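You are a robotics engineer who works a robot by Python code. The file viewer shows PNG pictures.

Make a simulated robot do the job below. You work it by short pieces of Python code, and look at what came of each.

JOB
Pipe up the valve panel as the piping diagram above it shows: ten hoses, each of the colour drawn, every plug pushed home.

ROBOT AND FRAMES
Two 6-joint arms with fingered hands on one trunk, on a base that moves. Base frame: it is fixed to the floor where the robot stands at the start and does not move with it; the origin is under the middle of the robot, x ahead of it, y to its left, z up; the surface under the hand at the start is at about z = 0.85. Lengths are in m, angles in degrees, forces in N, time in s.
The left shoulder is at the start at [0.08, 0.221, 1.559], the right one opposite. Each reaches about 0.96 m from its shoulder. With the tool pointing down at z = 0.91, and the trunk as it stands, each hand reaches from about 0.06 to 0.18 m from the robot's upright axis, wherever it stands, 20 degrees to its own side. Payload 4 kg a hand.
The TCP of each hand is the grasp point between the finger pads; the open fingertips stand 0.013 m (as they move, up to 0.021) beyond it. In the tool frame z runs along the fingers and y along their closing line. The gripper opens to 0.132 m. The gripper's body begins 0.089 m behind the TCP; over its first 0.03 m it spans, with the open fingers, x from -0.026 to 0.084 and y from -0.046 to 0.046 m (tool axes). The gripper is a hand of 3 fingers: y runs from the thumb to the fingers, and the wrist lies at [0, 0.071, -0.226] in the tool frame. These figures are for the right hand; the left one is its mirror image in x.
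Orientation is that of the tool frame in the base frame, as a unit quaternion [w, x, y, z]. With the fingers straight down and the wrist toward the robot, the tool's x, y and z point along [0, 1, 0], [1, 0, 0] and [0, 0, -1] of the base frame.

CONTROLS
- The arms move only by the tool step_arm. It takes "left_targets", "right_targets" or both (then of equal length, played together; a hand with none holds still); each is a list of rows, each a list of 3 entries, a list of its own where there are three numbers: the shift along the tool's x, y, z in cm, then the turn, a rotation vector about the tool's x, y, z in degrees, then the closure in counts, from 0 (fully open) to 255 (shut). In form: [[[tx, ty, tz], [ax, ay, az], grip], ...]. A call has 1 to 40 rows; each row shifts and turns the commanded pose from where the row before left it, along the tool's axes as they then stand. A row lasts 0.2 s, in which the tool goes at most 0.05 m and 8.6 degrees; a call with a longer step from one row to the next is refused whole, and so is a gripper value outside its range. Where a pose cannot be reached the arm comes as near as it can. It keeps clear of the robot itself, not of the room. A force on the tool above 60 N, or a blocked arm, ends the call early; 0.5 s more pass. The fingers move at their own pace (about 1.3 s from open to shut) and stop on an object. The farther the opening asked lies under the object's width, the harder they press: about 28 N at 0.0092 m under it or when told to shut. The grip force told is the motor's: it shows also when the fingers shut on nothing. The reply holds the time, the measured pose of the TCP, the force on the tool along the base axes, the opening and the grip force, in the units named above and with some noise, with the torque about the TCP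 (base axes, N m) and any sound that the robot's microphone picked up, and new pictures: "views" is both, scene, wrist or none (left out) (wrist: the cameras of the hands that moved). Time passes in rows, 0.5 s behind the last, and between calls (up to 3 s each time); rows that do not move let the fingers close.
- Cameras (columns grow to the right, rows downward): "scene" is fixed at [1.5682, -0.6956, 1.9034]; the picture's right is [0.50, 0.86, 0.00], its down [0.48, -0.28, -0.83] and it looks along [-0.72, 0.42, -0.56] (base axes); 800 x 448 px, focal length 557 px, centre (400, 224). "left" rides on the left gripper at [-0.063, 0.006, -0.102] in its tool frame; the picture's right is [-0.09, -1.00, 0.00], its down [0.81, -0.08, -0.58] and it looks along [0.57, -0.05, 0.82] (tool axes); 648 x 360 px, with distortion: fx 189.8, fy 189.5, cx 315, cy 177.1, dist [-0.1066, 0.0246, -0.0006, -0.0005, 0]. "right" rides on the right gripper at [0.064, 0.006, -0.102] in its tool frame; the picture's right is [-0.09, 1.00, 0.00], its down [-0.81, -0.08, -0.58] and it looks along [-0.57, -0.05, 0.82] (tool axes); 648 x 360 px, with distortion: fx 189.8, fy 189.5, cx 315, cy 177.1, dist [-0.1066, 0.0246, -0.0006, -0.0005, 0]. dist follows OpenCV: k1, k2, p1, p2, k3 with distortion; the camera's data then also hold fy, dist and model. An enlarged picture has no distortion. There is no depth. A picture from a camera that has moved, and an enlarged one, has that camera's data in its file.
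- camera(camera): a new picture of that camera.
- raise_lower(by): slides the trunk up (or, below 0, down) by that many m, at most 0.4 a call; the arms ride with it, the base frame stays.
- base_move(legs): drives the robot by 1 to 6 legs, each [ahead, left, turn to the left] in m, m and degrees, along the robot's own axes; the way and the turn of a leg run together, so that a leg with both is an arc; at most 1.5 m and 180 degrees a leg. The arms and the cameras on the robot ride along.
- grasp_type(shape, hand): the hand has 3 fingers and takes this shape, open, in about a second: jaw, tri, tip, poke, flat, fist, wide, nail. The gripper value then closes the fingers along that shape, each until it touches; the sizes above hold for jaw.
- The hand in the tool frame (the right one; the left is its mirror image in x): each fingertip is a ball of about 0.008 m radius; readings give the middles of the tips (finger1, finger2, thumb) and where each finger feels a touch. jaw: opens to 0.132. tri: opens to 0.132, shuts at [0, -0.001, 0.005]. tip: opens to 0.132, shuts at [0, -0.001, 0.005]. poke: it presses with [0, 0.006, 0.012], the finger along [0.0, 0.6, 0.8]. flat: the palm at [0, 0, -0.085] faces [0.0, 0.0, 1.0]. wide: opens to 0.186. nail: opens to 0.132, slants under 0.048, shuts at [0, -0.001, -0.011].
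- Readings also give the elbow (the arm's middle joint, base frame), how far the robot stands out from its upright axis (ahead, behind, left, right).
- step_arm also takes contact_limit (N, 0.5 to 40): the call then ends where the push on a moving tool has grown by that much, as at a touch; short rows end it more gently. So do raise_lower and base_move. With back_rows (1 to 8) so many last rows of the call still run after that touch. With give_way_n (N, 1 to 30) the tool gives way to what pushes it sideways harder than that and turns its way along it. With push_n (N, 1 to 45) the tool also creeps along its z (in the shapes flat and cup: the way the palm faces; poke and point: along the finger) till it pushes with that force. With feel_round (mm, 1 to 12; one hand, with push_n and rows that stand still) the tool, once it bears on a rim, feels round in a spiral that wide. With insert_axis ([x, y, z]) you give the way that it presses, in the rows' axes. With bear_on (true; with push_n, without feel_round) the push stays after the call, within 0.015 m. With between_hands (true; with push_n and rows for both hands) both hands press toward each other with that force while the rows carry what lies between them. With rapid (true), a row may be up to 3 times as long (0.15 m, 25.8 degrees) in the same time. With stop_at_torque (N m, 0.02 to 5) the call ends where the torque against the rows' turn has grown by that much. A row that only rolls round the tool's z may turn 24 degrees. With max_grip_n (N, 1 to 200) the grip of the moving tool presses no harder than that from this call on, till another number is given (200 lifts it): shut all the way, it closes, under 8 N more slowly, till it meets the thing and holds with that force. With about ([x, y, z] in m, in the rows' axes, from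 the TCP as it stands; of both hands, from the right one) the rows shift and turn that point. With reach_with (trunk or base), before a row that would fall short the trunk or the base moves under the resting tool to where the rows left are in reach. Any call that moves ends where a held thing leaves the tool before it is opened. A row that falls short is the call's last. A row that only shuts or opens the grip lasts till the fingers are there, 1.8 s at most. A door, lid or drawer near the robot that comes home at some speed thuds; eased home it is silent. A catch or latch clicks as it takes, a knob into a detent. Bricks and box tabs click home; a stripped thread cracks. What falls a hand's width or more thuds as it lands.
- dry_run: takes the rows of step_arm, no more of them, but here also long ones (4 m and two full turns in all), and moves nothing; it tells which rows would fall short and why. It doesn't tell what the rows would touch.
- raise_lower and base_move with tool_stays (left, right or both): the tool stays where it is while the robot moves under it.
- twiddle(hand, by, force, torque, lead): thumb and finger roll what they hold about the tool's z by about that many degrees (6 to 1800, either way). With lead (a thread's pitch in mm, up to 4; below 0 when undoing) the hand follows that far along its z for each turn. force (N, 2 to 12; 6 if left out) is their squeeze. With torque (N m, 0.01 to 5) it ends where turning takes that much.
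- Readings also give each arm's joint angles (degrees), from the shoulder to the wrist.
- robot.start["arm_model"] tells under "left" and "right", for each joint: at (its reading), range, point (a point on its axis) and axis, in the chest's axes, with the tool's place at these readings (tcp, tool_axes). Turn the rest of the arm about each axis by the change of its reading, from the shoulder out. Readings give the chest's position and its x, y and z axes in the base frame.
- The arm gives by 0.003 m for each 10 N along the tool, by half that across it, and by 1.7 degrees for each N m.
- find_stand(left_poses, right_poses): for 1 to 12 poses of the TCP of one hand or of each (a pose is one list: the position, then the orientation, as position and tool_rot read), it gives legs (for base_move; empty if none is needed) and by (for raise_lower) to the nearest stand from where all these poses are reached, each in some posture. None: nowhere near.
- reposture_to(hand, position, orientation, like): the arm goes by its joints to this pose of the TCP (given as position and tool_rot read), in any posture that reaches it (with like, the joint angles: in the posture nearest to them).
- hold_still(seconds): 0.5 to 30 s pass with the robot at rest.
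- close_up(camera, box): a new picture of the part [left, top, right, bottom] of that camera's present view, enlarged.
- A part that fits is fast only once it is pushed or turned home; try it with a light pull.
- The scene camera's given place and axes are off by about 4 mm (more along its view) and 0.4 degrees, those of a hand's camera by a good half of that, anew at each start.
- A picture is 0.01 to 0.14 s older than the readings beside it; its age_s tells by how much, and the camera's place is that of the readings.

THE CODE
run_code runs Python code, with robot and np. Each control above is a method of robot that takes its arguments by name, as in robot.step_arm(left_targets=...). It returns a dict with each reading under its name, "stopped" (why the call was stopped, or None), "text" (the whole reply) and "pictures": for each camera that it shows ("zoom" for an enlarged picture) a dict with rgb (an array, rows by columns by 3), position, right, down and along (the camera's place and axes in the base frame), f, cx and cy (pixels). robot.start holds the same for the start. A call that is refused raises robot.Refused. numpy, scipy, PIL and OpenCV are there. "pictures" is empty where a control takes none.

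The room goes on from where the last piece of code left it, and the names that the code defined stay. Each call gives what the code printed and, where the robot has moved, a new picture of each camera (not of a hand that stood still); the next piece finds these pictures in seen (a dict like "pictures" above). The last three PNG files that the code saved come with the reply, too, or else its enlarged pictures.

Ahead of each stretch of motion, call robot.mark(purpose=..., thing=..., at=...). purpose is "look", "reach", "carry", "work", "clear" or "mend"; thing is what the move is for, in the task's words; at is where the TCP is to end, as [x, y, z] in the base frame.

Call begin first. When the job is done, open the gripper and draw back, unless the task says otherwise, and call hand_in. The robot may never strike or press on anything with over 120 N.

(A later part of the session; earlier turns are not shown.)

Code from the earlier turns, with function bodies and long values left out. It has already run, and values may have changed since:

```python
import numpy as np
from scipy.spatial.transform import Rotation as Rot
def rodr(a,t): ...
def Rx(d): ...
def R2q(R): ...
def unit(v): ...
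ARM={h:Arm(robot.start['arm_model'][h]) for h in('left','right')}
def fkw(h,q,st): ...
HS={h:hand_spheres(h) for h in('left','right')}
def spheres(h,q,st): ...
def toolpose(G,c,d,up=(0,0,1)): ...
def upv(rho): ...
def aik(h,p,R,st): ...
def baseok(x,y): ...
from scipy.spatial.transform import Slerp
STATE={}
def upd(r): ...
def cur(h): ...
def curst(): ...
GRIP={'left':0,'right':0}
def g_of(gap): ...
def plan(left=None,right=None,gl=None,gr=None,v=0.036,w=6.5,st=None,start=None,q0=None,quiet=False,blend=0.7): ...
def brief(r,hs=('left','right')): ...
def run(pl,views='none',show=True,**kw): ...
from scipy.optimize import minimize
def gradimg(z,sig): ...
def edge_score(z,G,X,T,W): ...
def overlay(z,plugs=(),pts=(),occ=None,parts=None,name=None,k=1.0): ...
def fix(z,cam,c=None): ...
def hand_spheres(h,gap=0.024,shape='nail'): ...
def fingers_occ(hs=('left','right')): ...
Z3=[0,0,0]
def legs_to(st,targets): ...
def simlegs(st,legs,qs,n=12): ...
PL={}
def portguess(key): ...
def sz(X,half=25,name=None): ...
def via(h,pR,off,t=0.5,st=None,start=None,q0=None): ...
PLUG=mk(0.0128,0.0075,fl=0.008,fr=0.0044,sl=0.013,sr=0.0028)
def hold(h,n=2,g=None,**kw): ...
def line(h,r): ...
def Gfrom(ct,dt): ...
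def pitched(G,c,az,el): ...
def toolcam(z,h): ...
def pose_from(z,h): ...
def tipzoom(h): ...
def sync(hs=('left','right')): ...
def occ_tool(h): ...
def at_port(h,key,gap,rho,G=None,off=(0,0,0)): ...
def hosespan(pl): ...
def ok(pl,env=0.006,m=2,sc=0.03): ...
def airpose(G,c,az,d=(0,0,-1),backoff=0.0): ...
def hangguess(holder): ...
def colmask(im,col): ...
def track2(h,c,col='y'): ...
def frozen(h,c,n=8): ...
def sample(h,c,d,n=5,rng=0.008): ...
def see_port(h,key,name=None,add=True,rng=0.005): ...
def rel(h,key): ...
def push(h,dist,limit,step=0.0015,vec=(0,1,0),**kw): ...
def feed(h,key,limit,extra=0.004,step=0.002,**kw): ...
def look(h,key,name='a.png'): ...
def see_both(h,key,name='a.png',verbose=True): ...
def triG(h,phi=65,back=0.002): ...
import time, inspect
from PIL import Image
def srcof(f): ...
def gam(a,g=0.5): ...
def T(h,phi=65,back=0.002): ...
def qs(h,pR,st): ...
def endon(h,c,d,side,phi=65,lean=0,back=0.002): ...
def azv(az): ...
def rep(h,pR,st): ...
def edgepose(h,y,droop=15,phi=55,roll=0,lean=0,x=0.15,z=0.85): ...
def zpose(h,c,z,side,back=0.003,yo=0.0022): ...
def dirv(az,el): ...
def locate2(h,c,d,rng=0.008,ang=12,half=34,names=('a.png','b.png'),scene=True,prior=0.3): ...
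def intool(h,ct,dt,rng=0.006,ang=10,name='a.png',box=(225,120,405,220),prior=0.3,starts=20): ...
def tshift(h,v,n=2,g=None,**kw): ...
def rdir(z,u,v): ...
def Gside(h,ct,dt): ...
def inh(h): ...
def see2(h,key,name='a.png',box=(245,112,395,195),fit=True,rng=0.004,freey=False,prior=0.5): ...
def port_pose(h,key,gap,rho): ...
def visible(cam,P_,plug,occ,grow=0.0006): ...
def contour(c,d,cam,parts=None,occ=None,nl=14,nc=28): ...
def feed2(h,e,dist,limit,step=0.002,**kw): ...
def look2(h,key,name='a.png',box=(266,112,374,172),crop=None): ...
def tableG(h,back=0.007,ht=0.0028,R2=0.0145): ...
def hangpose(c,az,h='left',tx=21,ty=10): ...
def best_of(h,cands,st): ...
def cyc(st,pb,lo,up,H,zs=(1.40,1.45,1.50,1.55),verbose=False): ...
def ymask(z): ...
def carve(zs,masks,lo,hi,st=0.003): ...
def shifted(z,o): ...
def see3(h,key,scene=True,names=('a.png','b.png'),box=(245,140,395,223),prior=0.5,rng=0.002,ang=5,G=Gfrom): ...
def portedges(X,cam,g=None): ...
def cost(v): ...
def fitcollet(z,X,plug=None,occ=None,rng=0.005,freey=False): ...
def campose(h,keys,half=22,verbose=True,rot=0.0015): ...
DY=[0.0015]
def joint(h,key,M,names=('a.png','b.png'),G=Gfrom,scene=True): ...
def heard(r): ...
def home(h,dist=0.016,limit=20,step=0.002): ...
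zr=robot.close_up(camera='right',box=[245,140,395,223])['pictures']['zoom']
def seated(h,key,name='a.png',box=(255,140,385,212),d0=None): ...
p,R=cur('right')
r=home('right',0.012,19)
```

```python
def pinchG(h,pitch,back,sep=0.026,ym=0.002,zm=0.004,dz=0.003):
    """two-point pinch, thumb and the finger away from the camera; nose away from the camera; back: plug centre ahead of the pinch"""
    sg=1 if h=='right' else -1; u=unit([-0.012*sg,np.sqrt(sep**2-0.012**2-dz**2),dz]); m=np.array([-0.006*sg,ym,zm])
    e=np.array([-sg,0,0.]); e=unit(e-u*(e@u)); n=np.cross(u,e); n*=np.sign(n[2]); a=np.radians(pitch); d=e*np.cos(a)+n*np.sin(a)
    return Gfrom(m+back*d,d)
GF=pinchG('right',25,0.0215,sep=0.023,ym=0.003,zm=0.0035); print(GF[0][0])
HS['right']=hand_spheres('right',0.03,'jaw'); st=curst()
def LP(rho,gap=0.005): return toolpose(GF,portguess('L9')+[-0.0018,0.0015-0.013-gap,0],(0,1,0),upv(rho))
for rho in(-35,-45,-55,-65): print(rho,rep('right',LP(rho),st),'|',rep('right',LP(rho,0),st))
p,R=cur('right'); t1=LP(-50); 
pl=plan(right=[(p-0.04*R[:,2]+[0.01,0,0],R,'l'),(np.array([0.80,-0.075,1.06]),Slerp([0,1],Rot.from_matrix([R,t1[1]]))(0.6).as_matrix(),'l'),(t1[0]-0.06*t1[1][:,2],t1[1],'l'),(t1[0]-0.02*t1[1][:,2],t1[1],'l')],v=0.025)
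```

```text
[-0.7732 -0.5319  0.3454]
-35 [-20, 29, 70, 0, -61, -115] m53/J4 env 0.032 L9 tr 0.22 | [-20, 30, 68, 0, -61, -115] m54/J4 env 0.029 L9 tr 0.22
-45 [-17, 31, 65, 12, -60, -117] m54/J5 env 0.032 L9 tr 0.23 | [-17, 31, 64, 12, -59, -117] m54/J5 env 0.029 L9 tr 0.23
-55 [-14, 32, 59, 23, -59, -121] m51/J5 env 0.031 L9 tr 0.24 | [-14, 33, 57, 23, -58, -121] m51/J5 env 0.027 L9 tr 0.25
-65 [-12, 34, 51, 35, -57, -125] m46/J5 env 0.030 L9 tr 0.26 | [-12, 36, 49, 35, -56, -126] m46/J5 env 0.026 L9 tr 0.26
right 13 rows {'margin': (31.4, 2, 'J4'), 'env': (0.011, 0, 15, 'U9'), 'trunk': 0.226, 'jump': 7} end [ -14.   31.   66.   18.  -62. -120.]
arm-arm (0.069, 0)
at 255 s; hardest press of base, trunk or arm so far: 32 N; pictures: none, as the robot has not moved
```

```python
S_=HS['right']; W_=S_[:,:3]@t1[1].T+t1[0]; print(W_[[4,11,17,20,21,24,26]].round(3))
robot.mark(purpose='clear',thing='yellow hose plug in BAR 3 P',at=(p-0.04*R[:,2]).tolist())
r=tshift('right',R.T@np.array([0,-0.005,0]),1); r=hold('right',1,g_of(0.03)); sync(('right',)); p,R=cur('right')
robot.mark(purpose='mend',thing='yellow hose plug in port 10, pulled partly out',at=t1[0].tolist())
pl=plan(right=[(p-0.04*R[:,2]+[0.01,0,0],R,'l'),(np.array([0.80,-0.075,1.06]),Slerp([0,1],Rot.from_matrix([R,t1[1]]))(0.6).as_matrix(),'l'),(t1[0]-0.06*t1[1][:,2],t1[1],'l'),(t1[0]-0.02*t1[1][:,2],t1[1],'l')],v=0.025); ok(pl)
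r=run(pl,show=False); line('right',r)
g_,d,c=seated('right','L9',box=(240,115,400,204))
z=sz(portguess('U8')+[0,-0.02,0],15,'b.png')
```

```text
[[ 0.719 -0.076  0.988]
 [ 0.722 -0.095  0.973]
 [ 0.776 -0.039  0.936]
 [ 0.779 -0.097  1.009]
 [ 0.807 -0.076  0.989]
 [ 0.816 -0.107  1.031]
 [ 0.798 -0.143  0.957]]
right 13 rows {'margin': (31.2, 2, 'J4'), 'env': (0.009, 0, 15, 'U9'), 'trunk': 0.224, 'jump': 7} end [ -14.   30.   67.   18.  -63. -120.]
arm-arm (0.069, 0)
right t 261.1 F [0.1, -0.2, 0.4] M [-0.03, -0.02, -0.01] gap 0.0305 grip 0.0 tips [[0.0119, 0.0216, 0.0054], [-0.0121, 0.0232, 0.0043], [0.0002, -0.0241, 0.0038]] touch None  []
port [-1.7  0.  -0. ] 0.74 | gap mm 3.2 tilt deg x,z [2.9 1.5] mouth [-0.1  0.1] score 0.84 in tool [-23.8  -7.6  33.6]
at 261 s; hardest press of base, trunk or arm so far: 32 N; pictures: scene, right, a.png, b.png
```

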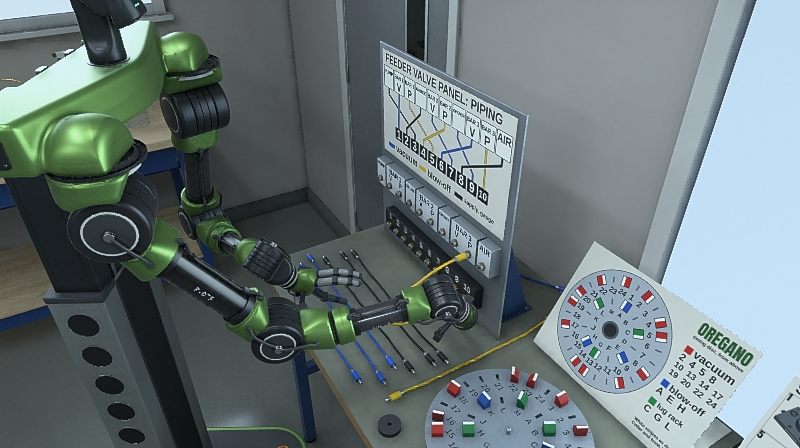

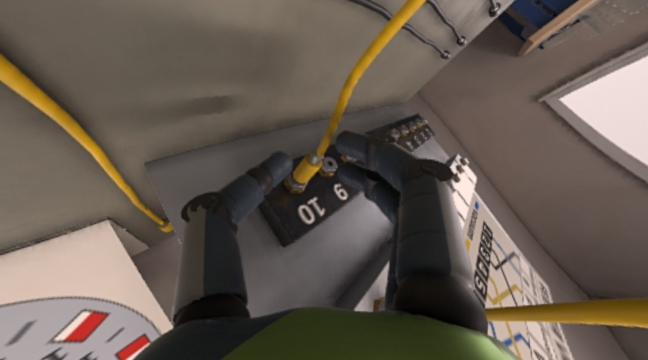

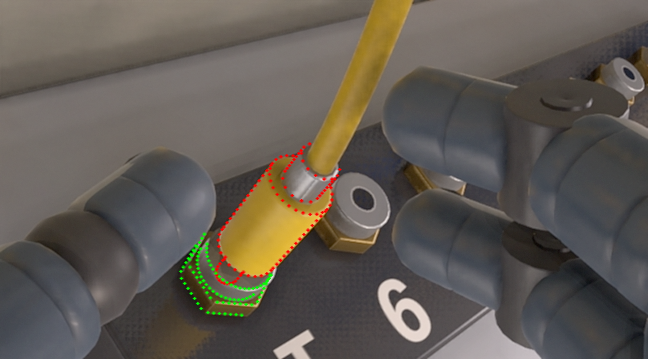

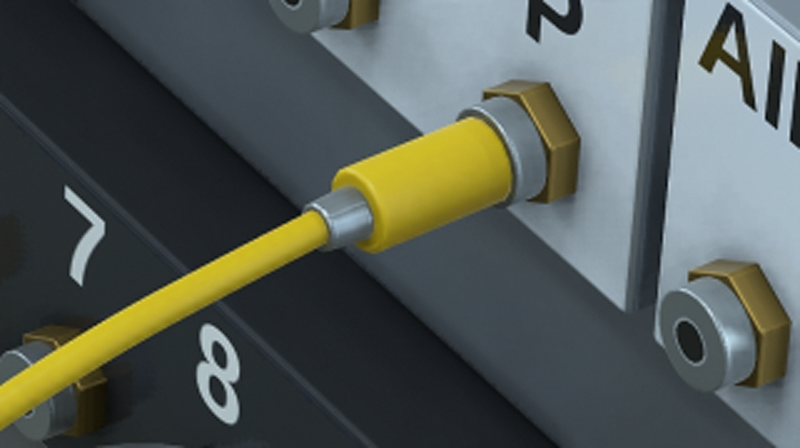

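```python
p,R=cur('right'); v=R.T@(c-p)-(-GF[0].T@GF[1]); print(v*1e3)
r=tshift('right',v,3); r=hold('right',1,255,max_grip_n=16); line('right',r)
zr=robot.close_up(camera='right',box=[240,125,400,214])['pictures']['zoom']; Image.fromarray(gam(zr['rgb'],0.7)).save('a.png')
sync(('right',)); r=feed2('right',np.zeros(3),0.014,20,step=0.002); print(heard(r))
zr=robot.close_up(camera='right',box=[240,125,400,214])['pictures']['zoom']; Image.fromarray(gam(zr['rgb'],0.7)).save('b.png')
```

```text
[-1.1666  0.8092 22.6369]
right t 265.1 F [-0.44, -0.75, -0.08] M [0.01, 0.01, 0.0] gap 0.0012 grip 16.2 tips [[0.0121, 0.0022, 0.0042], [-0.0121, 0.0081, 0.0044], [0.0001, -0.0087, 0.003]] touch [None, [-0.014, 0.0037, 0.0053], [-0.0032, -0.0033, 0.0023]]  []
right t 267.0 F [-1.7, -16.9, 0.2] M [0.06, 0.0, -0.03] gap 0.0024 grip 16.7 tips [[0.0121, 0.0022, 0.0042], [-0.0114, 0.0107, 0.0053], [0.0004, -0.0052, 0.0007]] touch [None, [-0.0127, 0.0057, 0.0037], [-0.0037, -0.0032, -0.0003]]  []
[]
at 267 s; hardest press of base, trunk or arm so far: 32 N; pictures: scene, right, a.png, b.png
```

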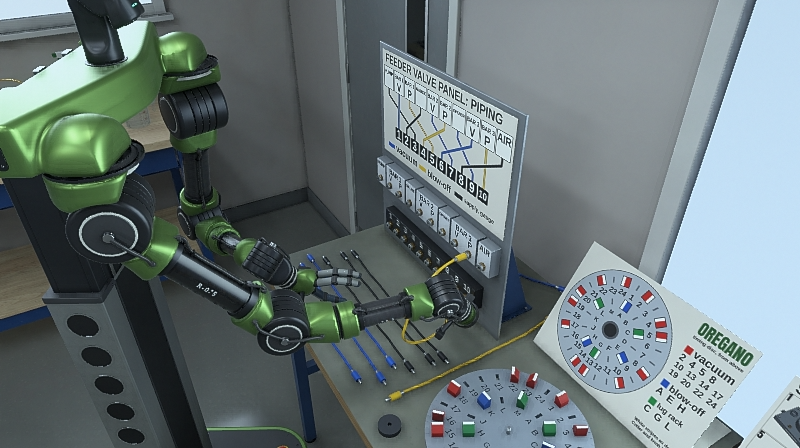

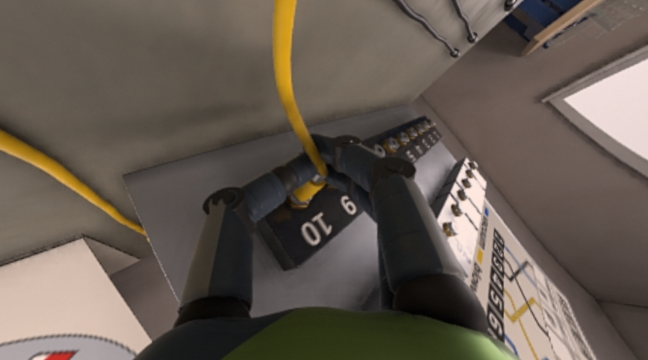

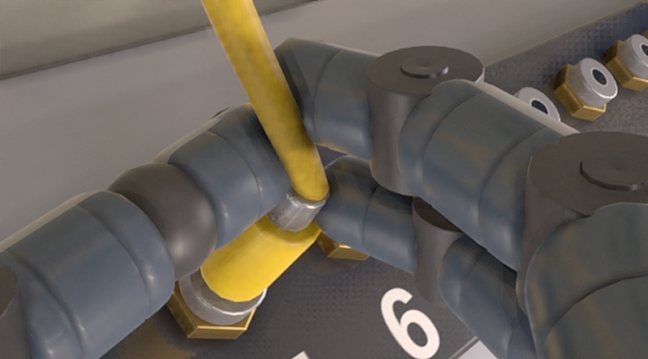

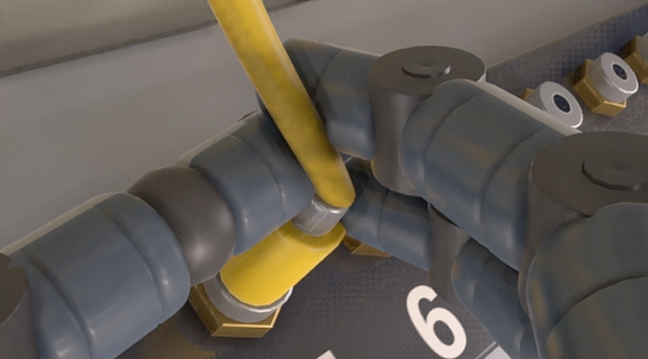

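```python
_focc=fingers_occ
def fingers_occ(hs=('left','right')):
    Cs=[];rs=[]
    for h in hs:
        p,R=cur(h); tips=np.array(STATE[h+'_fingertips'])
        for i,t in enumerate(tips):
            sg=-1 if i==2 else 1; k=np.array([t[0],sg*(abs(t[1])*0.55+(.034 if i==2 else .031)),-.049])
            m=t+(k-t)*0.42+np.array([0,sg*0.004,0.003])
            for a,b,rr in((t,m,.0080),(m,k,.0095)):
                for u in np.linspace(0,1,6): Cs.append(p+R@(a+(b-a)*u)); rs.append(rr)
    return np.array(Cs),np.array(rs)
g_,d,c=seated('right','L9',box=(240,125,400,214))
```

```text
port [-0.7  0.   0.3] 0.64 | gap mm -0.8 tilt deg x,z [-0.2  2. ] mouth [-0.1  0.4] score 0.75 in tool [-23.   -5.1   8. ]
at 267 s; hardest press of base, trunk or arm so far: 32 N; pictures: a.png
```

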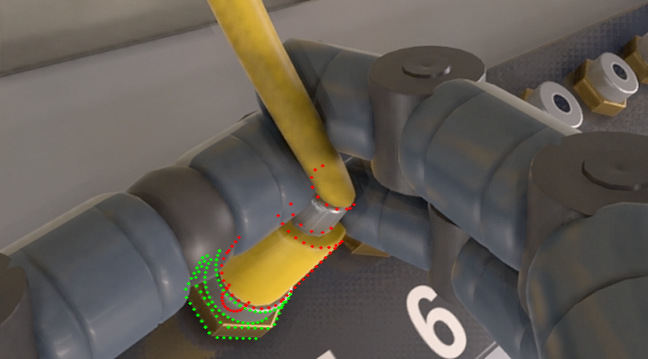

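```python
r=feed2('right',np.zeros(3),0.006,10,step=0.0015); print(heard(r))
g_,d,c=seated('right','L9',box=(255,150,363,210))
```

```text
right t 268.4 F [-2.1, -23.7, -0.4] M [0.07, 0.01, -0.04] gap 0.0017 grip 15.9 tips [[0.0121, 0.0022, 0.0042], [-0.0112, 0.012, 0.005], [-0.0006, -0.0014, -0.0022]] touch [None, [-0.0101, 0.0078, 0.0026], [-0.004, -0.0024, -0.0006]]  []
[]
port [-2.6  0.   0.5] 0.77 | gap mm -0.4 tilt deg x,z [-0.6 -0.8] mouth [-0.   0.1] score 0.86 in tool [-21.6  -2.3   5.6]
at 268 s; hardest press of base, trunk or arm so far: 32 N; pictures: scene, a.png
```

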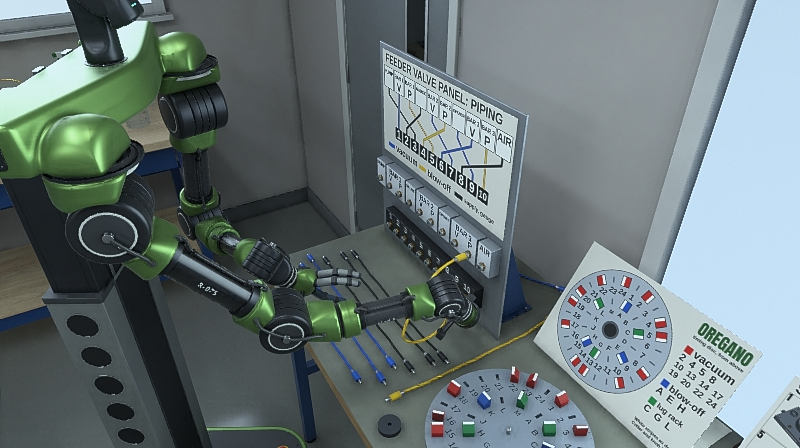

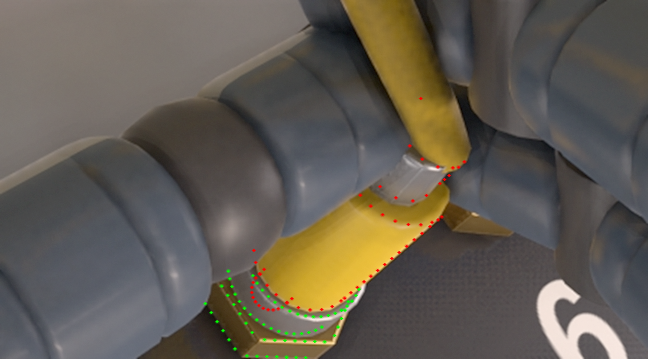

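```python
r=push('right',0.016,35,step=0.004,vec=(0,-1,0)); r=hold('right',2); line('right',r)
g_,d,c=seated('right','L9',box=(255,150,363,210))
```

```text
right t 269.8 F [-2.9, 4.6, -0.3] M [-0.01, 0.01, 0.06] gap 0.0003 grip 16.1 tips [[0.0124, 0.0004, 0.0038], [-0.0121, 0.0106, 0.0061], [0.0, -0.0041, 0.0003]] touch [None, [-0.0119, 0.0055, 0.0042], None]  []
right t 270.4 F [-2.93, 3.91, 0.25] M [0.0, -0.02, 0.03] gap 0.0 grip 16.2 tips [[0.0124, 0.0004, 0.0038], [-0.0121, 0.0106, 0.0061], [0.0, -0.0041, 0.0003]] touch [None, [-0.011, 0.0052, 0.0041], None]  []
port [-2.8  0.   1.2] 0.82 | gap mm -0.5 tilt deg x,z [-1.2 -4. ] mouth [-0.  0.] score 0.86 in tool [-21.8  -7.5   7.8]
at 270 s; hardest press of base, trunk or arm so far: 32 N; pictures: scene, right, a.png
```

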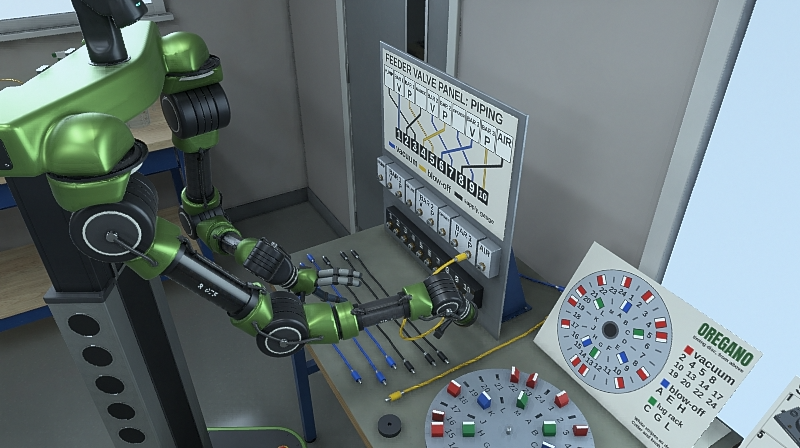

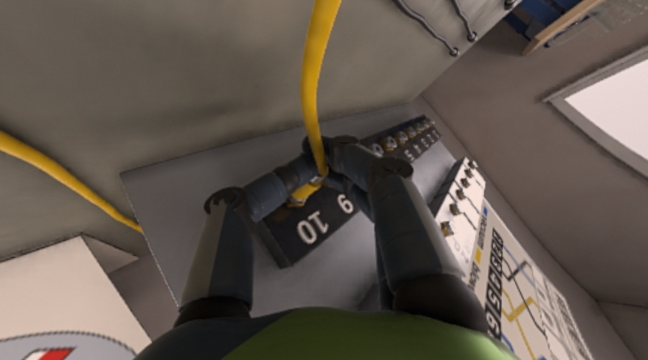

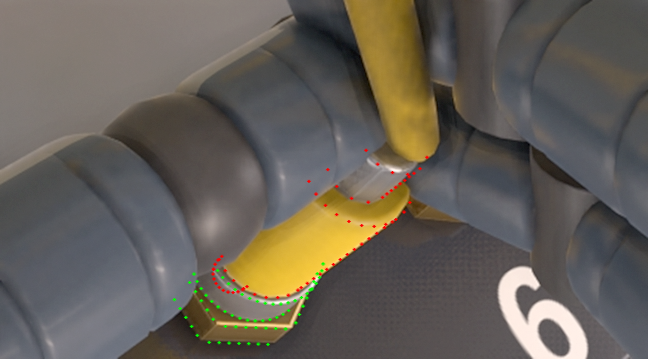

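```python
GRend=Gside('right',(0.0038,0.0037,0.0038),unit((0.205,-0.255,0.945)))
GTL=tableG('left',back=0.0085)
HS['left']=hand_spheres('left',0.012,'jaw'); HS['right']=hand_spheres('right',0.01,'jaw')
def cyc(st,pa,lo,up,Hs,zs=(1.45,1.50,1.55,1.58),verbose=False):
    out={'pick':[],'hang':[],'low':[],'up':[]}
    for z in zs:
        s=(*st,z); o={}
        o['pick']=[best_of('left',[(0,toolpose(GTL,pa,(-1,0,0)))],s)]
        hb=None
        for H in Hs:
            b=[best_of('left',[((H,az,el),pitched(GTL,(*H,1.36),az,el)[:2]) for az in(60,80,100) for el in(65,85)],s),best_of('right',[(az,hangpose((*H,0.877),az,'right')) for az in(60,80,100)],s)]
            if hb is None or min(x[0] for x in b)>min(x[0] for x in hb): hb=b
        o['hang']=hb
        o['low']=[best_of('right',[(80,at_port('right',lo,0.01,80,GRend))],s),best_of('left',[((az,el),pitched(GTL,(portguess(lo)[0]-0.0,-0.14,1.28),az,el)[:2]) for az in(60,80) for el in(45,65)],s)]
        o['up']=[best_of('left',[(rho,at_port('left',up,0.01,rho,GTL)) for rho in(45,30,15,0)],s)]
        for k,bs in o.items():
            out[k].append(min(b[0] for b in bs))
            if verbose: print(k,z,[(round(b[0]),b[1],None if b[2] is None else np.round(b[2]).astype(int).tolist()) for b in bs])
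    return out
def standsearch(pa,lo,up,Hs,xs=(0.40,0.46,0.52,0.58),ys=(-0.62,-0.68,-0.74),hds=(60,75,90),n=8):
    res_=[]
    for x in xs:
      for y in ys:
        if not baseok(x,y): continue
        for hd in hds:
            A_=np.array(list(cyc((x,y,hd),pa,lo,up,Hs).values())); res_.append((round(A_.max(1).min()),round(A_.min(0).max()),x,y,hd,A_.round().astype(int).tolist()))
    for o in sorted(res_,key=lambda o:-o[0]-o[1]*0.5)[:n]: print(o)
t0=time.time(); standsearch((0.248,-0.242,0.8575),'L8','U6',[(0.45,-0.24),(0.55,-0.26)]); print(time.time()-t0)
```

```text
(7, 7, 0.58, -0.62, 90, [[-13, -6, 2, 7], [6, 9, 5, 7], [17, 21, 20, 8], [8, 15, 23, 25]])
(12, -3, 0.58, -0.74, 90, [[-11, -3, 6, 12], [13, 17, 21, 19], [22, 17, -999, -999], [20, 25, 25, 25]])
(8, 3, 0.58, -0.68, 90, [[-13, -5, 3, 8], [9, 12, 13, 11], [23, 23, 8, -999], [13, 20, 25, 25]])
(10, -6, 0.52, -0.74, 90, [[-14, -6, 3, 10], [21, 19, 18, 21], [16, 13, -999, -999], [22, 25, 25, 25]])
(4, 4, 0.52, -0.62, 90, [[-17, -10, -1, 4], [12, 8, 11, 14], [20, 19, 19, 19], [9, 17, 24, 25]])
(5, 1, 0.52, -0.62, 75, [[-15, -7, 1, 5], [10, 4, 6, 6], [16, 16, 16, -999], [5, 13, 21, 25]])
(5, 0, 0.52, -0.68, 90, [[-16, -9, 0, 5], [18, 14, 13, 16], [19, 16, 17, -999], [15, 22, 25, 25]])
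(7, -4, 0.58, -0.68, 75, [[-11, -4, 4, 9], [1, 5, 7, 4], [13, 14, -999, -999], [7, 15, 22, 25]])
1.2063190937042236
at 270 s; hardest press of base, trunk or arm so far: 32 N; pictures: none, as the robot has not moved
```

```python
for s in((0.56,-0.68,88),(0.56,-0.66,82)):
    print(s); _=cyc(s,(0.248,-0.242,0.8575),'L8','U6',[(0.45,-0.24),(0.55,-0.26)],zs=(1.50,1.575),verbose=True)
print(PL['b3'] if 'b3' in PL else PL)
z=sz((0.3,-0.24,0.857),50,'a.png')
```

```text
(0.56, -0.68, 88)
pick 1.5 [(-7, 0, [10, 4, 86, -22, -122, -39])]
hang 1.5 [(14, ((0.55, -0.26), 100, 85), [-68, 2, 133, -115, -100, -72]), (22, 100, [-45, -3, 96, -36, -93, -53])]
low 1.5 [(21, 80, [-27, 8, 55, -83, -29, 109]), (25, (80, 65), [-55, 13, 119, -80, -88, -76])]
up 1.5 [(20, 45, [-11, 28, 84, 6, -95, -94])]
pick 1.575 [(6, 0, [10, 7, 70, -20, -109, -33])]
hang 1.575 [(10, ((0.45, -0.24), 100, 85), [-56, -18, 137, -105, -95, -54]), (25, 100, [-52, 13, 63, -36, -84, -38])]
low 1.575 [(-999, None, None), (25, (80, 65), [-55, 7, 113, -81, -85, -64])]
up 1.575 [(25, 45, [-11, 26, 75, 6, -84, -95])]
(0.56, -0.66, 82)
pick 1.5 [(-6, 0, [18, -2, 93, -24, -121, -42])]
hang 1.5 [(11, ((0.55, -0.26), 100, 85), [-69, -1, 136, -121, -104, -75]), (22, 100, [-51, -2, 95, -36, -93, -53])]
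low 1.5 [(21, 80, [-34, 10, 53, -84, -29, 110]), (22, (80, 65), [-54, 9, 125, -83, -91, -77])]
up 1.5 [(16, 45, [-5, 21, 95, 6, -99, -93])]
pick 1.575 [(6, 0, [18, 0, 78, -22, -109, -36])]
hang 1.575 [(7, ((0.55, -0.26), 80, 85), [-69, -22, 140, -105, -95, -52]), (24, 100, [-51, 0, 80, -36, -83, -45])]
low 1.575 [(-999, None, None), (25, (80, 65), [-54, 3, 118, -83, -90, -65])]
up 1.575 [(25, 45, [-5, 18, 86, 6, -88, -95])]
{'b1a': (array([ 0.2493, -0.3449,  0.8575]), array([-0.9988, -0.0486,  0.    ])), 'b2a': (array([ 0.2822, -0.2781,  0.8575]), array([-0.9998, -0.0208,  0.    ])), 'b3a': (array([ 0.2519, -0.2412,  0.8575]), array([-0.9997, -0.0253,  0.    ])), 'k1a': (array([ 0.2865, -0.2048,  0.8575]), array([-0.9999, -0.0129,  0.    ])), 'k2a': (array([ 0.2923, -0.1479,  0.8575]), array([-1.    , -0.0044,  0.    ])), 'k3a': (array([ 0.3026, -0.115 ,  0.8575]), array([-1.    , -0.0055,  0.    ])), 'y1a': (array([ 0.2971, -0.0022,  0.8575]), array([-0.994 ,  0.1097,  0.    ])), 'b1b': (array([ 0.7365, -0.3297,  0.8575]), array([0.9995, 0.0306, 0.    ])), 'b2b': (array([ 0.7695, -0.2806,  0.8575]), array([ 1.    , -0.0067,  0.    ])), 'b3b': (array([ 0.7391, -0.2363,  0.8575]), array([1.    , 0.0031, 0.    ])), 'k1b': (array([ 0.7739, -0.2048,  0.8575]), array([1.    , 0.0032, 0.    ])), 'k2b': (array([ 0.7798, -0.1489,  0.8575]), array([1.    , 0.0054, 0.    ])), 'k3b': (array([ 0.7898, -0.1177,  0.8575]), array([1.    , 0.0046, 0.    ])), 'y1b': (array([ 0.7811, -0.0578,  0.8575]), array([ 0.9943, -0.1065,  0.    ])), 'y2a': (array([ 0.8339, -0.2787,  0.8575]), array([ 0.0187, -0.9998,  0.    ]))}
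at 270 s; hardest press of base, trunk or arm so far: 32 N; pictures: a.png
```

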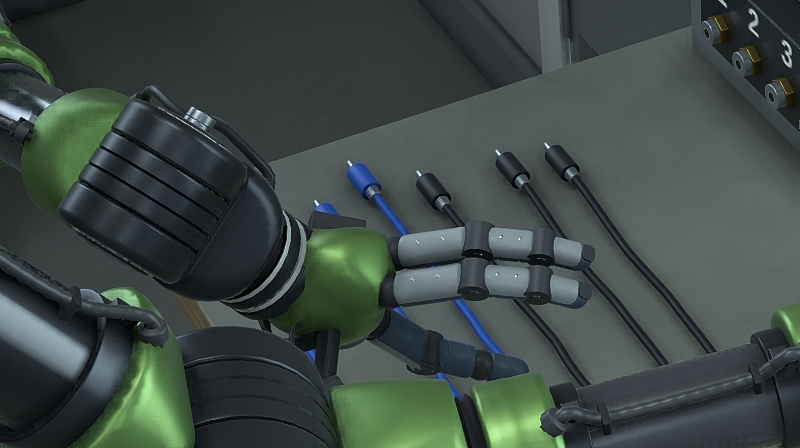

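```python
def tableG(h,back=0.0085,ht=0.0028,R2=0.0145,dz=0.0018):
    sg=1 if h=='right' else -1; gy=np.sqrt((2*R2)**2-0.012**2)/2
    T_=np.array([0,-gy-0.0005,0.0043-dz/2]); F_=np.array([-0.012*sg,gy-0.0005,0.0043+dz/2]); u=unit(F_-T_)
    d=np.array([-sg,0,0.]); d=unit(d-u*(d@u)); up=np.cross(d,u); up*=-np.sign(up[2])
    c=(T_+F_)/2+back*d-ht*up; F=np.stack([d,np.cross(up,d),up],1)
    return F.T,-F.T@c
GTL=tableG('left')
def standsearch(pa,lo,up,Hs,xs=(0.46,0.50,0.54,0.58,0.62),ys=(-0.58,-0.61,-0.64,-0.67),hds=(65,75,85,95),n=10,zs=(1.54,1.56,1.58)):
    res_=[]
    for x in xs:
      for y in ys:
        if not baseok(x,y): continue
        for hd in hds:
            A_=np.array(list(cyc((x,y,hd),pa,lo,up,Hs,zs).values()))+np.array([[4],[0],[0],[0]]); k=A_.min(0).argmax(); res_.append((round(A_.min(0).max()),x,y,hd,zs[k],A_[:,k].round().astype(int).tolist()))
    for o in sorted(res_,key=lambda o:-o[0])[:n]: print(o)
standsearch(PL['b3a'][0],'L8','U6',[(0.45,-0.24),(0.55,-0.24),(0.5,-0.18)])
print(); standsearch(PL['k3a'][0],'L7','U9',[(0.45,-0.24),(0.55,-0.24),(0.45,-0.14)])
print(); standsearch(PL['b2a'][0],'L6','U4',[(0.45,-0.24),(0.55,-0.24),(0.45,-0.14)],n=5)
```

```text
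(12, 0.58, -0.58, 95, 1.58, [12, 13, 18, 25])
(12, 0.58, -0.61, 95, 1.58, [12, 15, 19, 25])
(11, 0.62, -0.64, 95, 1.56, [11, 12, 16, 25])
(10, 0.5, -0.67, 95, 1.58, [10, 21, 12, 25])
(10, 0.54, -0.61, 85, 1.58, [10, 12, 12, 25])
(10, 0.54, -0.64, 95, 1.58, [10, 21, 17, 25])
(10, 0.58, -0.64, 95, 1.58, [12, 17, 10, 25])
(10, 0.62, -0.61, 95, 1.56, [11, 10, 21, 24])
(9, 0.46, -0.67, 95, 1.58, [9, 23, 12, 25])
(9, 0.54, -0.58, 85, 1.58, [11, 9, 17, 25])

(16, 0.5, -0.64, 95, 1.58, [17, 23, 16, 23])
(16, 0.58, -0.67, 95, 1.54, [16, 17, 18, 25])
(15, 0.46, -0.61, 95, 1.58, [15, 20, 20, 22])
(15, 0.5, -0.61, 95, 1.58, [15, 22, 23, 25])
(15, 0.5, -0.67, 95, 1.54, [15, 24, 19, 18])
(15, 0.54, -0.61, 95, 1.58, [15, 17, 18, 25])
(15, 0.54, -0.67, 95, 1.54, [15, 19, 24, 25])
(14, 0.54, -0.64, 95, 1.56, [14, 18, 22, 25])
(14, 0.58, -0.64, 95, 1.56, [15, 14, 15, 25])
(13, 0.46, -0.64, 95, 1.56, [15, 22, 17, 13])

(8, 0.5, -0.58, 85, 1.58, [8, 14, 12, 24])
(8, 0.54, -0.58, 95, 1.58, [8, 15, 16, 25])
(7, 0.5, -0.58, 95, 1.58, [7, 19, 20, 25])
(7, 0.5, -0.64, 95, 1.58, [7, 23, 7, 25])
(7, 0.54, -0.58, 85, 1.56, [7, 8, 13, 20])
at 270 s; hardest press of base, trunk or arm so far: 32 N; pictures: none, as the robot has not moved
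```

```python
SA=(0.54,-0.635,90,1.575)
HS['right']=hand_spheres('right',0.03,'jaw'); sync(); p,R=cur('right')
robot.mark(purpose='clear',thing='yellow hose plug in port 10',at=(p-0.06*R[:,2]+[0.015,0,0]).tolist())
r=hold('right',1,g_of(0.032)); line('right',r)
pl=plan(right=[(p-0.03*R[:,2],R,'l'),(p-0.065*R[:,2]+[0.02,-0.01,0],R,'l')],v=0.025); ok(pl)
r=run(pl,show=False); line('right',r)
g_,d,c=seated('right','L9',box=(240,125,400,214))
print(cur('right')[0])
for H in((0.48,-0.24),(0.52,-0.24),(0.56,-0.24)):
    for az in(60,80,100):
        print(H,az,'L',rep('left',pitched(GTL,(*H,1.36),az,75),SA),'\n      R',rep('right',hangpose((*H,0.877),az,'right'),SA))
```

```text
right t 272.6 F [-0.68, -0.91, -0.39] M [-0.03, 0.0, 0.02] gap 0.0326 grip 0.0 tips [[0.0125, 0.0247, 0.0057], [-0.0117, 0.0239, 0.0053], [0.0, -0.0254, 0.0042]] touch None  []
right 6 rows {'margin': (46.3, 5, 'J4'), 'env': (0.029, 0, 14, 'L9'), 'trunk': 0.236, 'jump': 3} end [  -8.   30.   72.   20.  -69. -123.]
arm-arm (0.107, 0)
right t 274.6 F [0.2, -0.3, 1.2] M [0.01, -0.01, -0.01] gap 0.0323 grip 0.2 tips [[0.0125, 0.0247, 0.0057], [-0.0117, 0.0239, 0.0053], [0.0, -0.0254, 0.0042]] touch None  []
port [-2.5  0.  -0.1] 0.76 | gap mm -0.8 tilt deg x,z [0.4 2. ] mouth [0. 0.] score 0.85 in tool [-33.    0.7  93.5]
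[ 0.7785 -0.0738  0.9692]
(0.48, -0.24) 60 L [-44, -38, 156, -67, -52, -64] m-9/J2 env 0.280 panel tr 0.09 
      R [-53, 10, 67, -22, -106, -2] m9/J4 env 0.028 table tr 0.07
(0.48, -0.24) 80 L [-67, -24, 150, -91, -88, -64] m-2/J2 env 0.288 panel tr 0.08 
      R [-53, 5, 73, -30, -98, -21] m16/J4 env 0.028 table tr 0.06
(0.48, -0.24) 100 L [-70, -10, 139, -106, -107, -70] m8/J2 env 0.289 panel tr 0.06 
      R [-52, 1, 79, -35, -87, -39] m27/J4 env 0.028 table tr 0.05
(0.52, -0.24) 60 L [-55, -31, 153, -73, -62, -65] m-6/J2 env 0.280 panel tr 0.08 
      R [-50, 5, 74, -24, -106, -6] m9/J4 env 0.028 table tr 0.06
(0.52, -0.24) 80 L [-71, -17, 145, -93, -92, -66] m1/J2 env 0.288 panel tr 0.06 
      R [-49, 0, 79, -31, -97, -24] m17/J4 env 0.028 table tr 0.05
(0.52, -0.24) 100 L [-73, -4, 133, -108, -108, -71] m6/J4 env 0.289 panel tr 0.05 
      R [-47, -4, 84, -36, -85, -42] m29/J4 env 0.029 table tr 0.05
(0.56, -0.24) 60 L [-62, -24, 149, -76, -69, -66] m-2/J2 env 0.280 panel tr 0.08 
      R [-45, 0, 79, -26, -105, -10] m10/J4 env 0.029 table tr 0.05
(0.56, -0.24) 80 L [-74, -11, 140, -95, -94, -68] m7/J2 env 0.288 panel tr 0.06 
      R [-45, -4, 84, -33, -95, -28] m19/J4 env 0.029 table tr 0.05
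(0.56, -0.24) 100 L [-75, 2, 127, -109, -110, -71] m4/J4 env 0.289 panel tr 0.03 
      R [-43, -8, 88, -36, -82, -46] m32/J4 env 0.029 table tr 0.05
at 275 s; hardest press of base, trunk or arm so far: 32 N; pictures: scene, right, a.png
```

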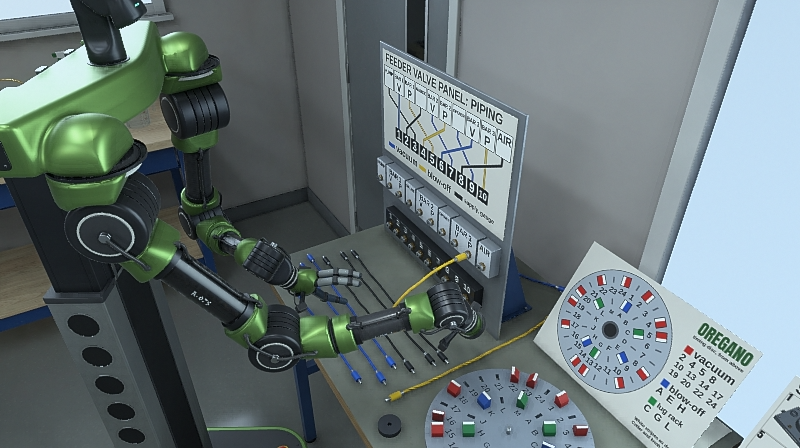

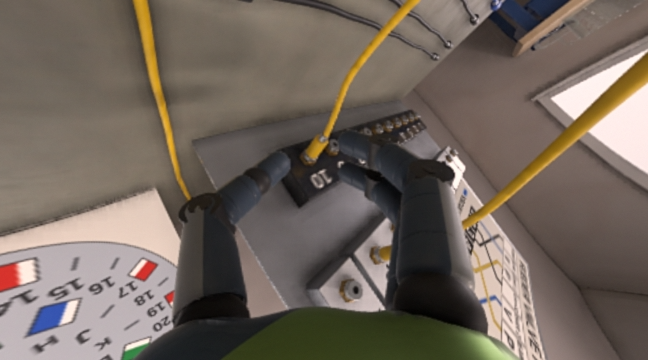

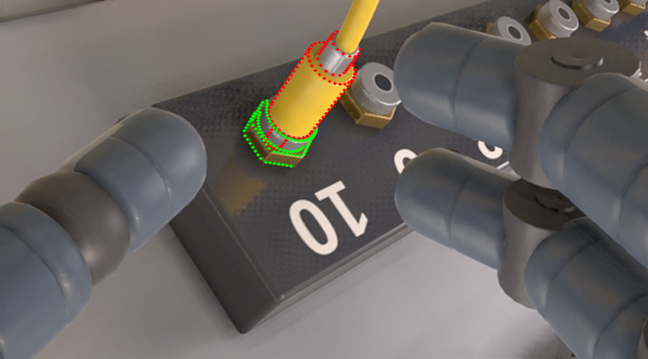

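```python
for S3 in((0.52,-0.72,88),(0.50,-0.70,82)):
  s=(*S3,1.575); print(S3)
  for k in('b3a','b2a','b1a','k3a','k1a'): print(' pick',k,rep('left',toolpose(GTL,PL[k][0],(-1,0,0)),s))
  for H in((0.42,-0.24),(0.50,-0.24)):
    for az in(80,100): print(' ',H,az,'L',rep('left',pitched(GTL,(*H,1.36),az,75),s),'| R',rep('right',hangpose((*H,0.877),az,'right'),s))
  s=(*S3,1.48)
  for lo in('L8','L5'):
    for rho in(80,100): print('  low',lo,rho,rep('right',at_port('right',lo,0.0,rho,GRend),s))
  for up in('U9','U6','U4'): print('  up',up,rep('left',at_port('left',up,0.0,45,GTL),s))
```

```text
(0.52, -0.72, 88)
 pick b3a [4, 12, 63, -16, -108, -27] m6/J4 env 0.014 table tr 0.16
 pick b2a [0, 6, 71, -14, -111, -23] m4/J4 env 0.014 table tr 0.12
 pick b1a [5, -5, 83, -17, -111, -29] m4/J4 env 0.014 table tr 0.06
 pick k3a none
 pick k1a [-1, 20, 53, -13, -106, -22] m9/J4 env 0.014 table tr 0.19
  (0.42, -0.24) 80 L [-38, -22, 148, -74, -67, -68] m-1/J2 env 0.288 panel tr 0.08 | R [-49, 23, 49, -32, -90, -22] m25/J4 env 0.028 table tr 0.13
  (0.42, -0.24) 100 L [-49, -10, 139, -93, -92, -68] m8/J2 env 0.289 panel tr 0.06 | R [-48, 17, 58, -36, -80, -40] m34/J4 env 0.028 table tr 0.11
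  (0.5, -0.24) 80 L [-52, -12, 140, -82, -78, -68] m6/J2 env 0.288 panel tr 0.06 | R [-42, 12, 65, -34, -90, -30] m24/J4 env 0.029 table tr 0.09
  (0.5, -0.24) 100 L [-58, 0, 128, -99, -99, -68] m16/J4 env 0.289 panel tr 0.04 | R [-40, 7, 71, -37, -79, -49] m36/J4 env 0.029 table tr 0.08
  low L8 80 [-19, 12, 53, -79, -22, 100] m51/J2 env 0.008 table tr 0.13
  low L8 100 [-19, 14, 47, -93, -31, 97] m45/J2 env 0.002 table tr 0.14
  low L5 80 [-35, 26, 32, -89, -35, 120] m29/J2 env 0.008 table tr 0.18
  low L5 100 none
  up U9 [-28, 52, 43, 3, -78, -79] m37/J4 env -0.002 U8 tr 0.30
  up U6 [-13, 38, 69, 7, -91, -92] m24/J4 env -0.002 U5 tr 0.27
  up U4 [-3, 35, 75, 10, -95, -102] m20/J4 env -0.002 U3 tr 0.27
(0.5, -0.7, 82)
 pick b3a [9, 5, 73, -15, -110, -26] m4/J4 env 0.014 table tr 0.12
 pick b2a [4, -1, 79, -13, -112, -21] m2/J4 env 0.014 table tr 0.08
 pick b1a [9, -11, 90, -16, -111, -27] m3/J4 env 0.014 table tr 0.03
 pick k3a [3, 33, 30, -11, -98, -17] m17/J4 env 0.014 table tr 0.27
 pick k1a [4, 12, 64, -13, -110, -21] m5/J4 env 0.014 table tr 0.15
  (0.42, -0.24) 80 L [-43, -26, 151, -82, -76, -64] m-3/J2 env 0.288 panel tr 0.08 | R [-54, 21, 52, -32, -90, -23] m25/J4 env 0.028 table tr 0.11
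  (0.42, -0.24) 100 L [-52, -12, 141, -99, -99, -68] m6/J2 env 0.289 panel tr 0.07 | R [-52, 16, 60, -36, -80, -42] m35/J4 env 0.028 table tr 0.09
  (0.5, -0.24) 80 L [-55, -14, 142, -88, -86, -67] m4/J2 env 0.288 panel tr 0.07 | R [-47, 10, 67, -34, -89, -32] m25/J4 env 0.028 table tr 0.08
  (0.5, -0.24) 100 L [-59, -1, 130, -104, -104, -69] m10/J4 env 0.289 panel tr 0.04 | R [-44, 6, 72, -37, -78, -50] m37/J4 env 0.028 table tr 0.07
  low L8 80 [-23, 12, 54, -79, -20, 99] m51/J2 env 0.008 table tr 0.13
  low L8 100 [-23, 14, 47, -94, -29, 97] m45/J2 env 0.002 table tr 0.14
  low L5 80 [-39, 25, 34, -88, -33, 118] m31/J2 env 0.008 table tr 0.16
  low L5 100 none
  up U9 [-24, 44, 58, 2, -84, -76] m30/J4 env -0.002 U8 tr 0.28
  up U6 [-9, 32, 80, 6, -95, -90] m19/J4 env -0.002 U5 tr 0.25
  up U4 [2, 28, 86, 10, -99, -100] m16/J4 env -0.002 U3 tr 0.25
at 275 s; hardest press of base, trunk or arm so far: 32 N; pictures: none, as the robot has not moved
```

```python
SA=(0.53,-0.715,88,1.575); HS['left']=hand_spheres('left',0.026,'jaw'); HS['right']=hand_spheres('right',0.05,'jaw')
def tiltx(pR,a): return pR[0],pR[1]@Rx(a)
pp=toolpose(GTL,PL['b3a'][0],PL['b3a'][1]); 
for a in(0,6,10,-6): print(a,rep('left',tiltx((pp[0]+[0,0,0.05],pp[1]),a),SA))
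wr=hangpose((0.60,-0.31,0.93),85,'right',tx=32); print(rep('right',wr,SA))
qL=aik('left',*tiltx((pp[0]+[0,0,0.05],pp[1]),-6),SA)[0]; qR=aik('right',*wr,SA)[0]
s1=(*curst()[:3],1.575); dz=1.575-curst()[3]
start={h:(cur(h)[0]+[0,0,dz],cur(h)[1]) for h in ARM}
tl=fkw('left',qL,s1)[:2]; tr=fkw('right',qR,s1)[:2]; print(tl[0],tr[0])
pl=plan(left=[(*tl,'j')],right=[via('right',tr,(0.04,0,0.03),0.35,st=s1),(*tr,'j')],st=s1,start=start,v=0.04,w=7.5)
for a in pl['poses']['right'][::2]: print(a[0].round(3))
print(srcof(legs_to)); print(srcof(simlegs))
```

```text
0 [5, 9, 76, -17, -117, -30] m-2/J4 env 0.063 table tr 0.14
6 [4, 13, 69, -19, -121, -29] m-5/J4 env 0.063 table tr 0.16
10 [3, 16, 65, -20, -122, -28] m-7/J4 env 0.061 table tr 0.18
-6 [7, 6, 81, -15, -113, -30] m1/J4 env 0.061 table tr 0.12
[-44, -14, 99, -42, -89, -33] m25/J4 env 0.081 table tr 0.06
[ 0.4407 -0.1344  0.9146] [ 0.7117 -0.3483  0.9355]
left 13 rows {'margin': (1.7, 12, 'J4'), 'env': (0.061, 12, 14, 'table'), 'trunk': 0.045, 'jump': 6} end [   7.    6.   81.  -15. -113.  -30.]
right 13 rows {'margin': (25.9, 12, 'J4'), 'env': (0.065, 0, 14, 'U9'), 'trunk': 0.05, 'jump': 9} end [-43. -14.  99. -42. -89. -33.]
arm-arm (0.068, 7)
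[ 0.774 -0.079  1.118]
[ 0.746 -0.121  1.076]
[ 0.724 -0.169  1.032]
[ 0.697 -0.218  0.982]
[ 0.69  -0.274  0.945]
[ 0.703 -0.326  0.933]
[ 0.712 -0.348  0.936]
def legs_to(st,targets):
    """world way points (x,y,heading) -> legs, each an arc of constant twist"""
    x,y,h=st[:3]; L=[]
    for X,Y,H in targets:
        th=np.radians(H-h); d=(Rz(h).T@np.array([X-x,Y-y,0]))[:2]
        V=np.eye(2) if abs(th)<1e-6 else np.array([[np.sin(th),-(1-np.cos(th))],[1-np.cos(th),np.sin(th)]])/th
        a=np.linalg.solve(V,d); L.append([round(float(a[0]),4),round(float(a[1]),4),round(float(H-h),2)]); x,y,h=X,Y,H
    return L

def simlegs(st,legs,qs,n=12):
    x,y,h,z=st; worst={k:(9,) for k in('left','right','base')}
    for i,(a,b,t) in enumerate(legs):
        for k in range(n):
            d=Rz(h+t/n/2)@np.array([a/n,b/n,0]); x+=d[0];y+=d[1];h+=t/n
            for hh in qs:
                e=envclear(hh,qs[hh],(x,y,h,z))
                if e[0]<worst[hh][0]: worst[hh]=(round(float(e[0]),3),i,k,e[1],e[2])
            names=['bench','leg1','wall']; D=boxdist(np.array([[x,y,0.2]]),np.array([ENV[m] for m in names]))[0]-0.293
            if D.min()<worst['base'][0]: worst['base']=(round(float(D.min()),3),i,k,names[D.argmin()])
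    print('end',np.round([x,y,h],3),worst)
at 275 s; hardest press of base, trunk or arm so far: 32 N; pictures: none, as the robot has not moved
```

```python
LOOPS={}
def looptemplate(lo,up):
    a,b=portguess(lo),portguess(up); k=np.sqrt(max(0.2,1-(abs(a[0]-b[0])/0.33)**2))
    pts=np.array([[0,-0.005,0.934],[0,-0.04,0.934],[0.08,-0.10,0.918],[0.25,-0.16,0.905],[0.45,-0.21,0.925],[0.6,-0.205,0.975],[0.78,-0.155,1.025],[0.93,-0.095,1.06],[1,-0.04,1.074],[1,-0.005,1.074]])
    pts[:,1]=np.where(pts[:,1]<-0.04,-0.04+(pts[:,1]+0.04)*k,pts[:,1]); pts[:,0]=a[0]+(b[0]-a[0])*pts[:,0]
    t=np.linspace(0,9,46); return np.stack([np.interp(t,range(10),pts[:,i]) for i in range(3)],1)
LOOPS['L9']=looptemplate('L9','U8')
def loopclear(h,q,st):
    C,r=spheres(h,q,st); b=(9,)
    for k,P_ in LOOPS.items():
        D=np.linalg.norm(C[:,None]-P_[None],axis=2)-r[:,None]-0.003; i,j=np.unravel_index(D.argmin(),D.shape)
        if D[i,j]<b[0]: b=(round(float(D[i,j]),3),k,int(i),int(j))
    return b
def loops(pl,st=None):
    st=st or curst()
    for h in pl['QQ']:
        c=[loopclear(h,q,st) for q in pl['QQ'][h]]; i=int(np.argmin([x[0] for x in c])); print(h,'loops',c[i],'row',i,[int(x[0]*1e3) for x in c])
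qL=aik('left',*tiltx((pp[0]+[0,0,0.05],pp[1]),-10),SA)[0]; tl=fkw('left',qL,s1)[:2]
v1=via('right',tr,(0,0,0),0.5,st=s1); v1=(np.array([0.80,-0.24,1.06]),v1[1],'l')
pl=plan(left=[(*tl,'j')],right=[v1,(*tr,'j')],st=s1,start=start,v=0.04,w=7.5); loops(pl,s1); ok(pl,m=1)
legs=legs_to(s1,[SA[:3]]); print(legs); simlegs(s1,legs,{'left':qL,'right':qR})
robot.mark(purpose='reach',thing='blue hose, near plug',at=pp[0].tolist())
r=upd(robot.raise_lower(by=dz)); sync()
pl=plan(left=[(*tl,'j')],right=[v1,(*tr,'j')],gl=g_of(0.026),gr=g_of(0.05),v=0.04,w=7.5,quiet=True); ok(pl,m=1)
r=run(pl)
r=upd(robot.base_move(legs=legs_to(curst(),[SA[:3]]))); brief(r); sync()
```

```text
left 13 rows {'margin': (4.7, 12, 'J4'), 'env': (0.059, 12, 14, 'table'), 'trunk': 0.043, 'jump': 6} end [   8.    3.   84.  -13. -110.  -31.]
right 13 rows {'margin': (24.3, 6, 'J4'), 'env': (0.071, 0, 14, 'U9'), 'trunk': 0.049, 'jump': 12} end [-43. -14.  99. -42. -89. -33.]
arm-arm (0.128, 1)
left loops (0.133, 'L9', 7, 28) row 4 [178, 161, 144, 134, 133, 140, 148, 158, 172, 187, 200, 209, 214]
right loops (0.048, 'L9', 0, 25) row 8 [72, 73, 78, 82, 87, 88, 69, 49, 48, 66, 86, 100, 104]
[[-0.0198, -0.0803, 27.31]]
end [ 0.53  -0.715 88.002] {'left': (0.059, 0, 0, 14, 'table'), 'right': (0.081, 0, 0, 14, 'table'), 'base': (0.088, 0, 0, 'leg1')}
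left [0.442, -0.1348, 0.9147] F [0.0, 0.3, 0.3] M [-0.01, 0.03, 0.01] gap 0.0259 grip 0.0 q [7.8, 2.4, 0.0, 85.6, -13.4, -110.4, -30.9]
right [0.7132, -0.3502, 0.9374] F [0.7, 1.1, 0.1] M [0.02, 0.04, -0.03] gap 0.0499 grip 0.1 q [-43.9, -14.5, 0.0, 100.1, -42.3, -89.7, -32.8]
t 281.0 stopped None st [ 0.46  -0.675 60.692  1.574] ['hardest press of base, trunk or arm so far: 32 N', 'stops so far: 1, the hardest at 63 N']
left [0.263, -0.2465, 0.915] F [0.1, 1.1, -1.1] M [0.0, 0.0, 0.0] gap 0.0259 grip 0.1 q [7.8, 2.4, 0.0, 85.5, -13.4, -110.4, -31.0]
right [0.6042, -0.3094, 0.9371] F [0.7, -0.2, 0.0] M [0.02, -0.01, 0.03] gap 0.0499 grip 0.1 q [-44.0, -14.5, 0.0, 100.0, -42.3, -89.7, -32.6]
t 283.3 stopped None st [ 0.531 -0.717 88.373  1.575] ['hardest press of base, trunk or arm so far: 32 N', 'stops so far: 1, the hardest at 63 N']
at 283 s; hardest press of base, trunk or arm so far: 32 N; pictures: scene, right, left
```

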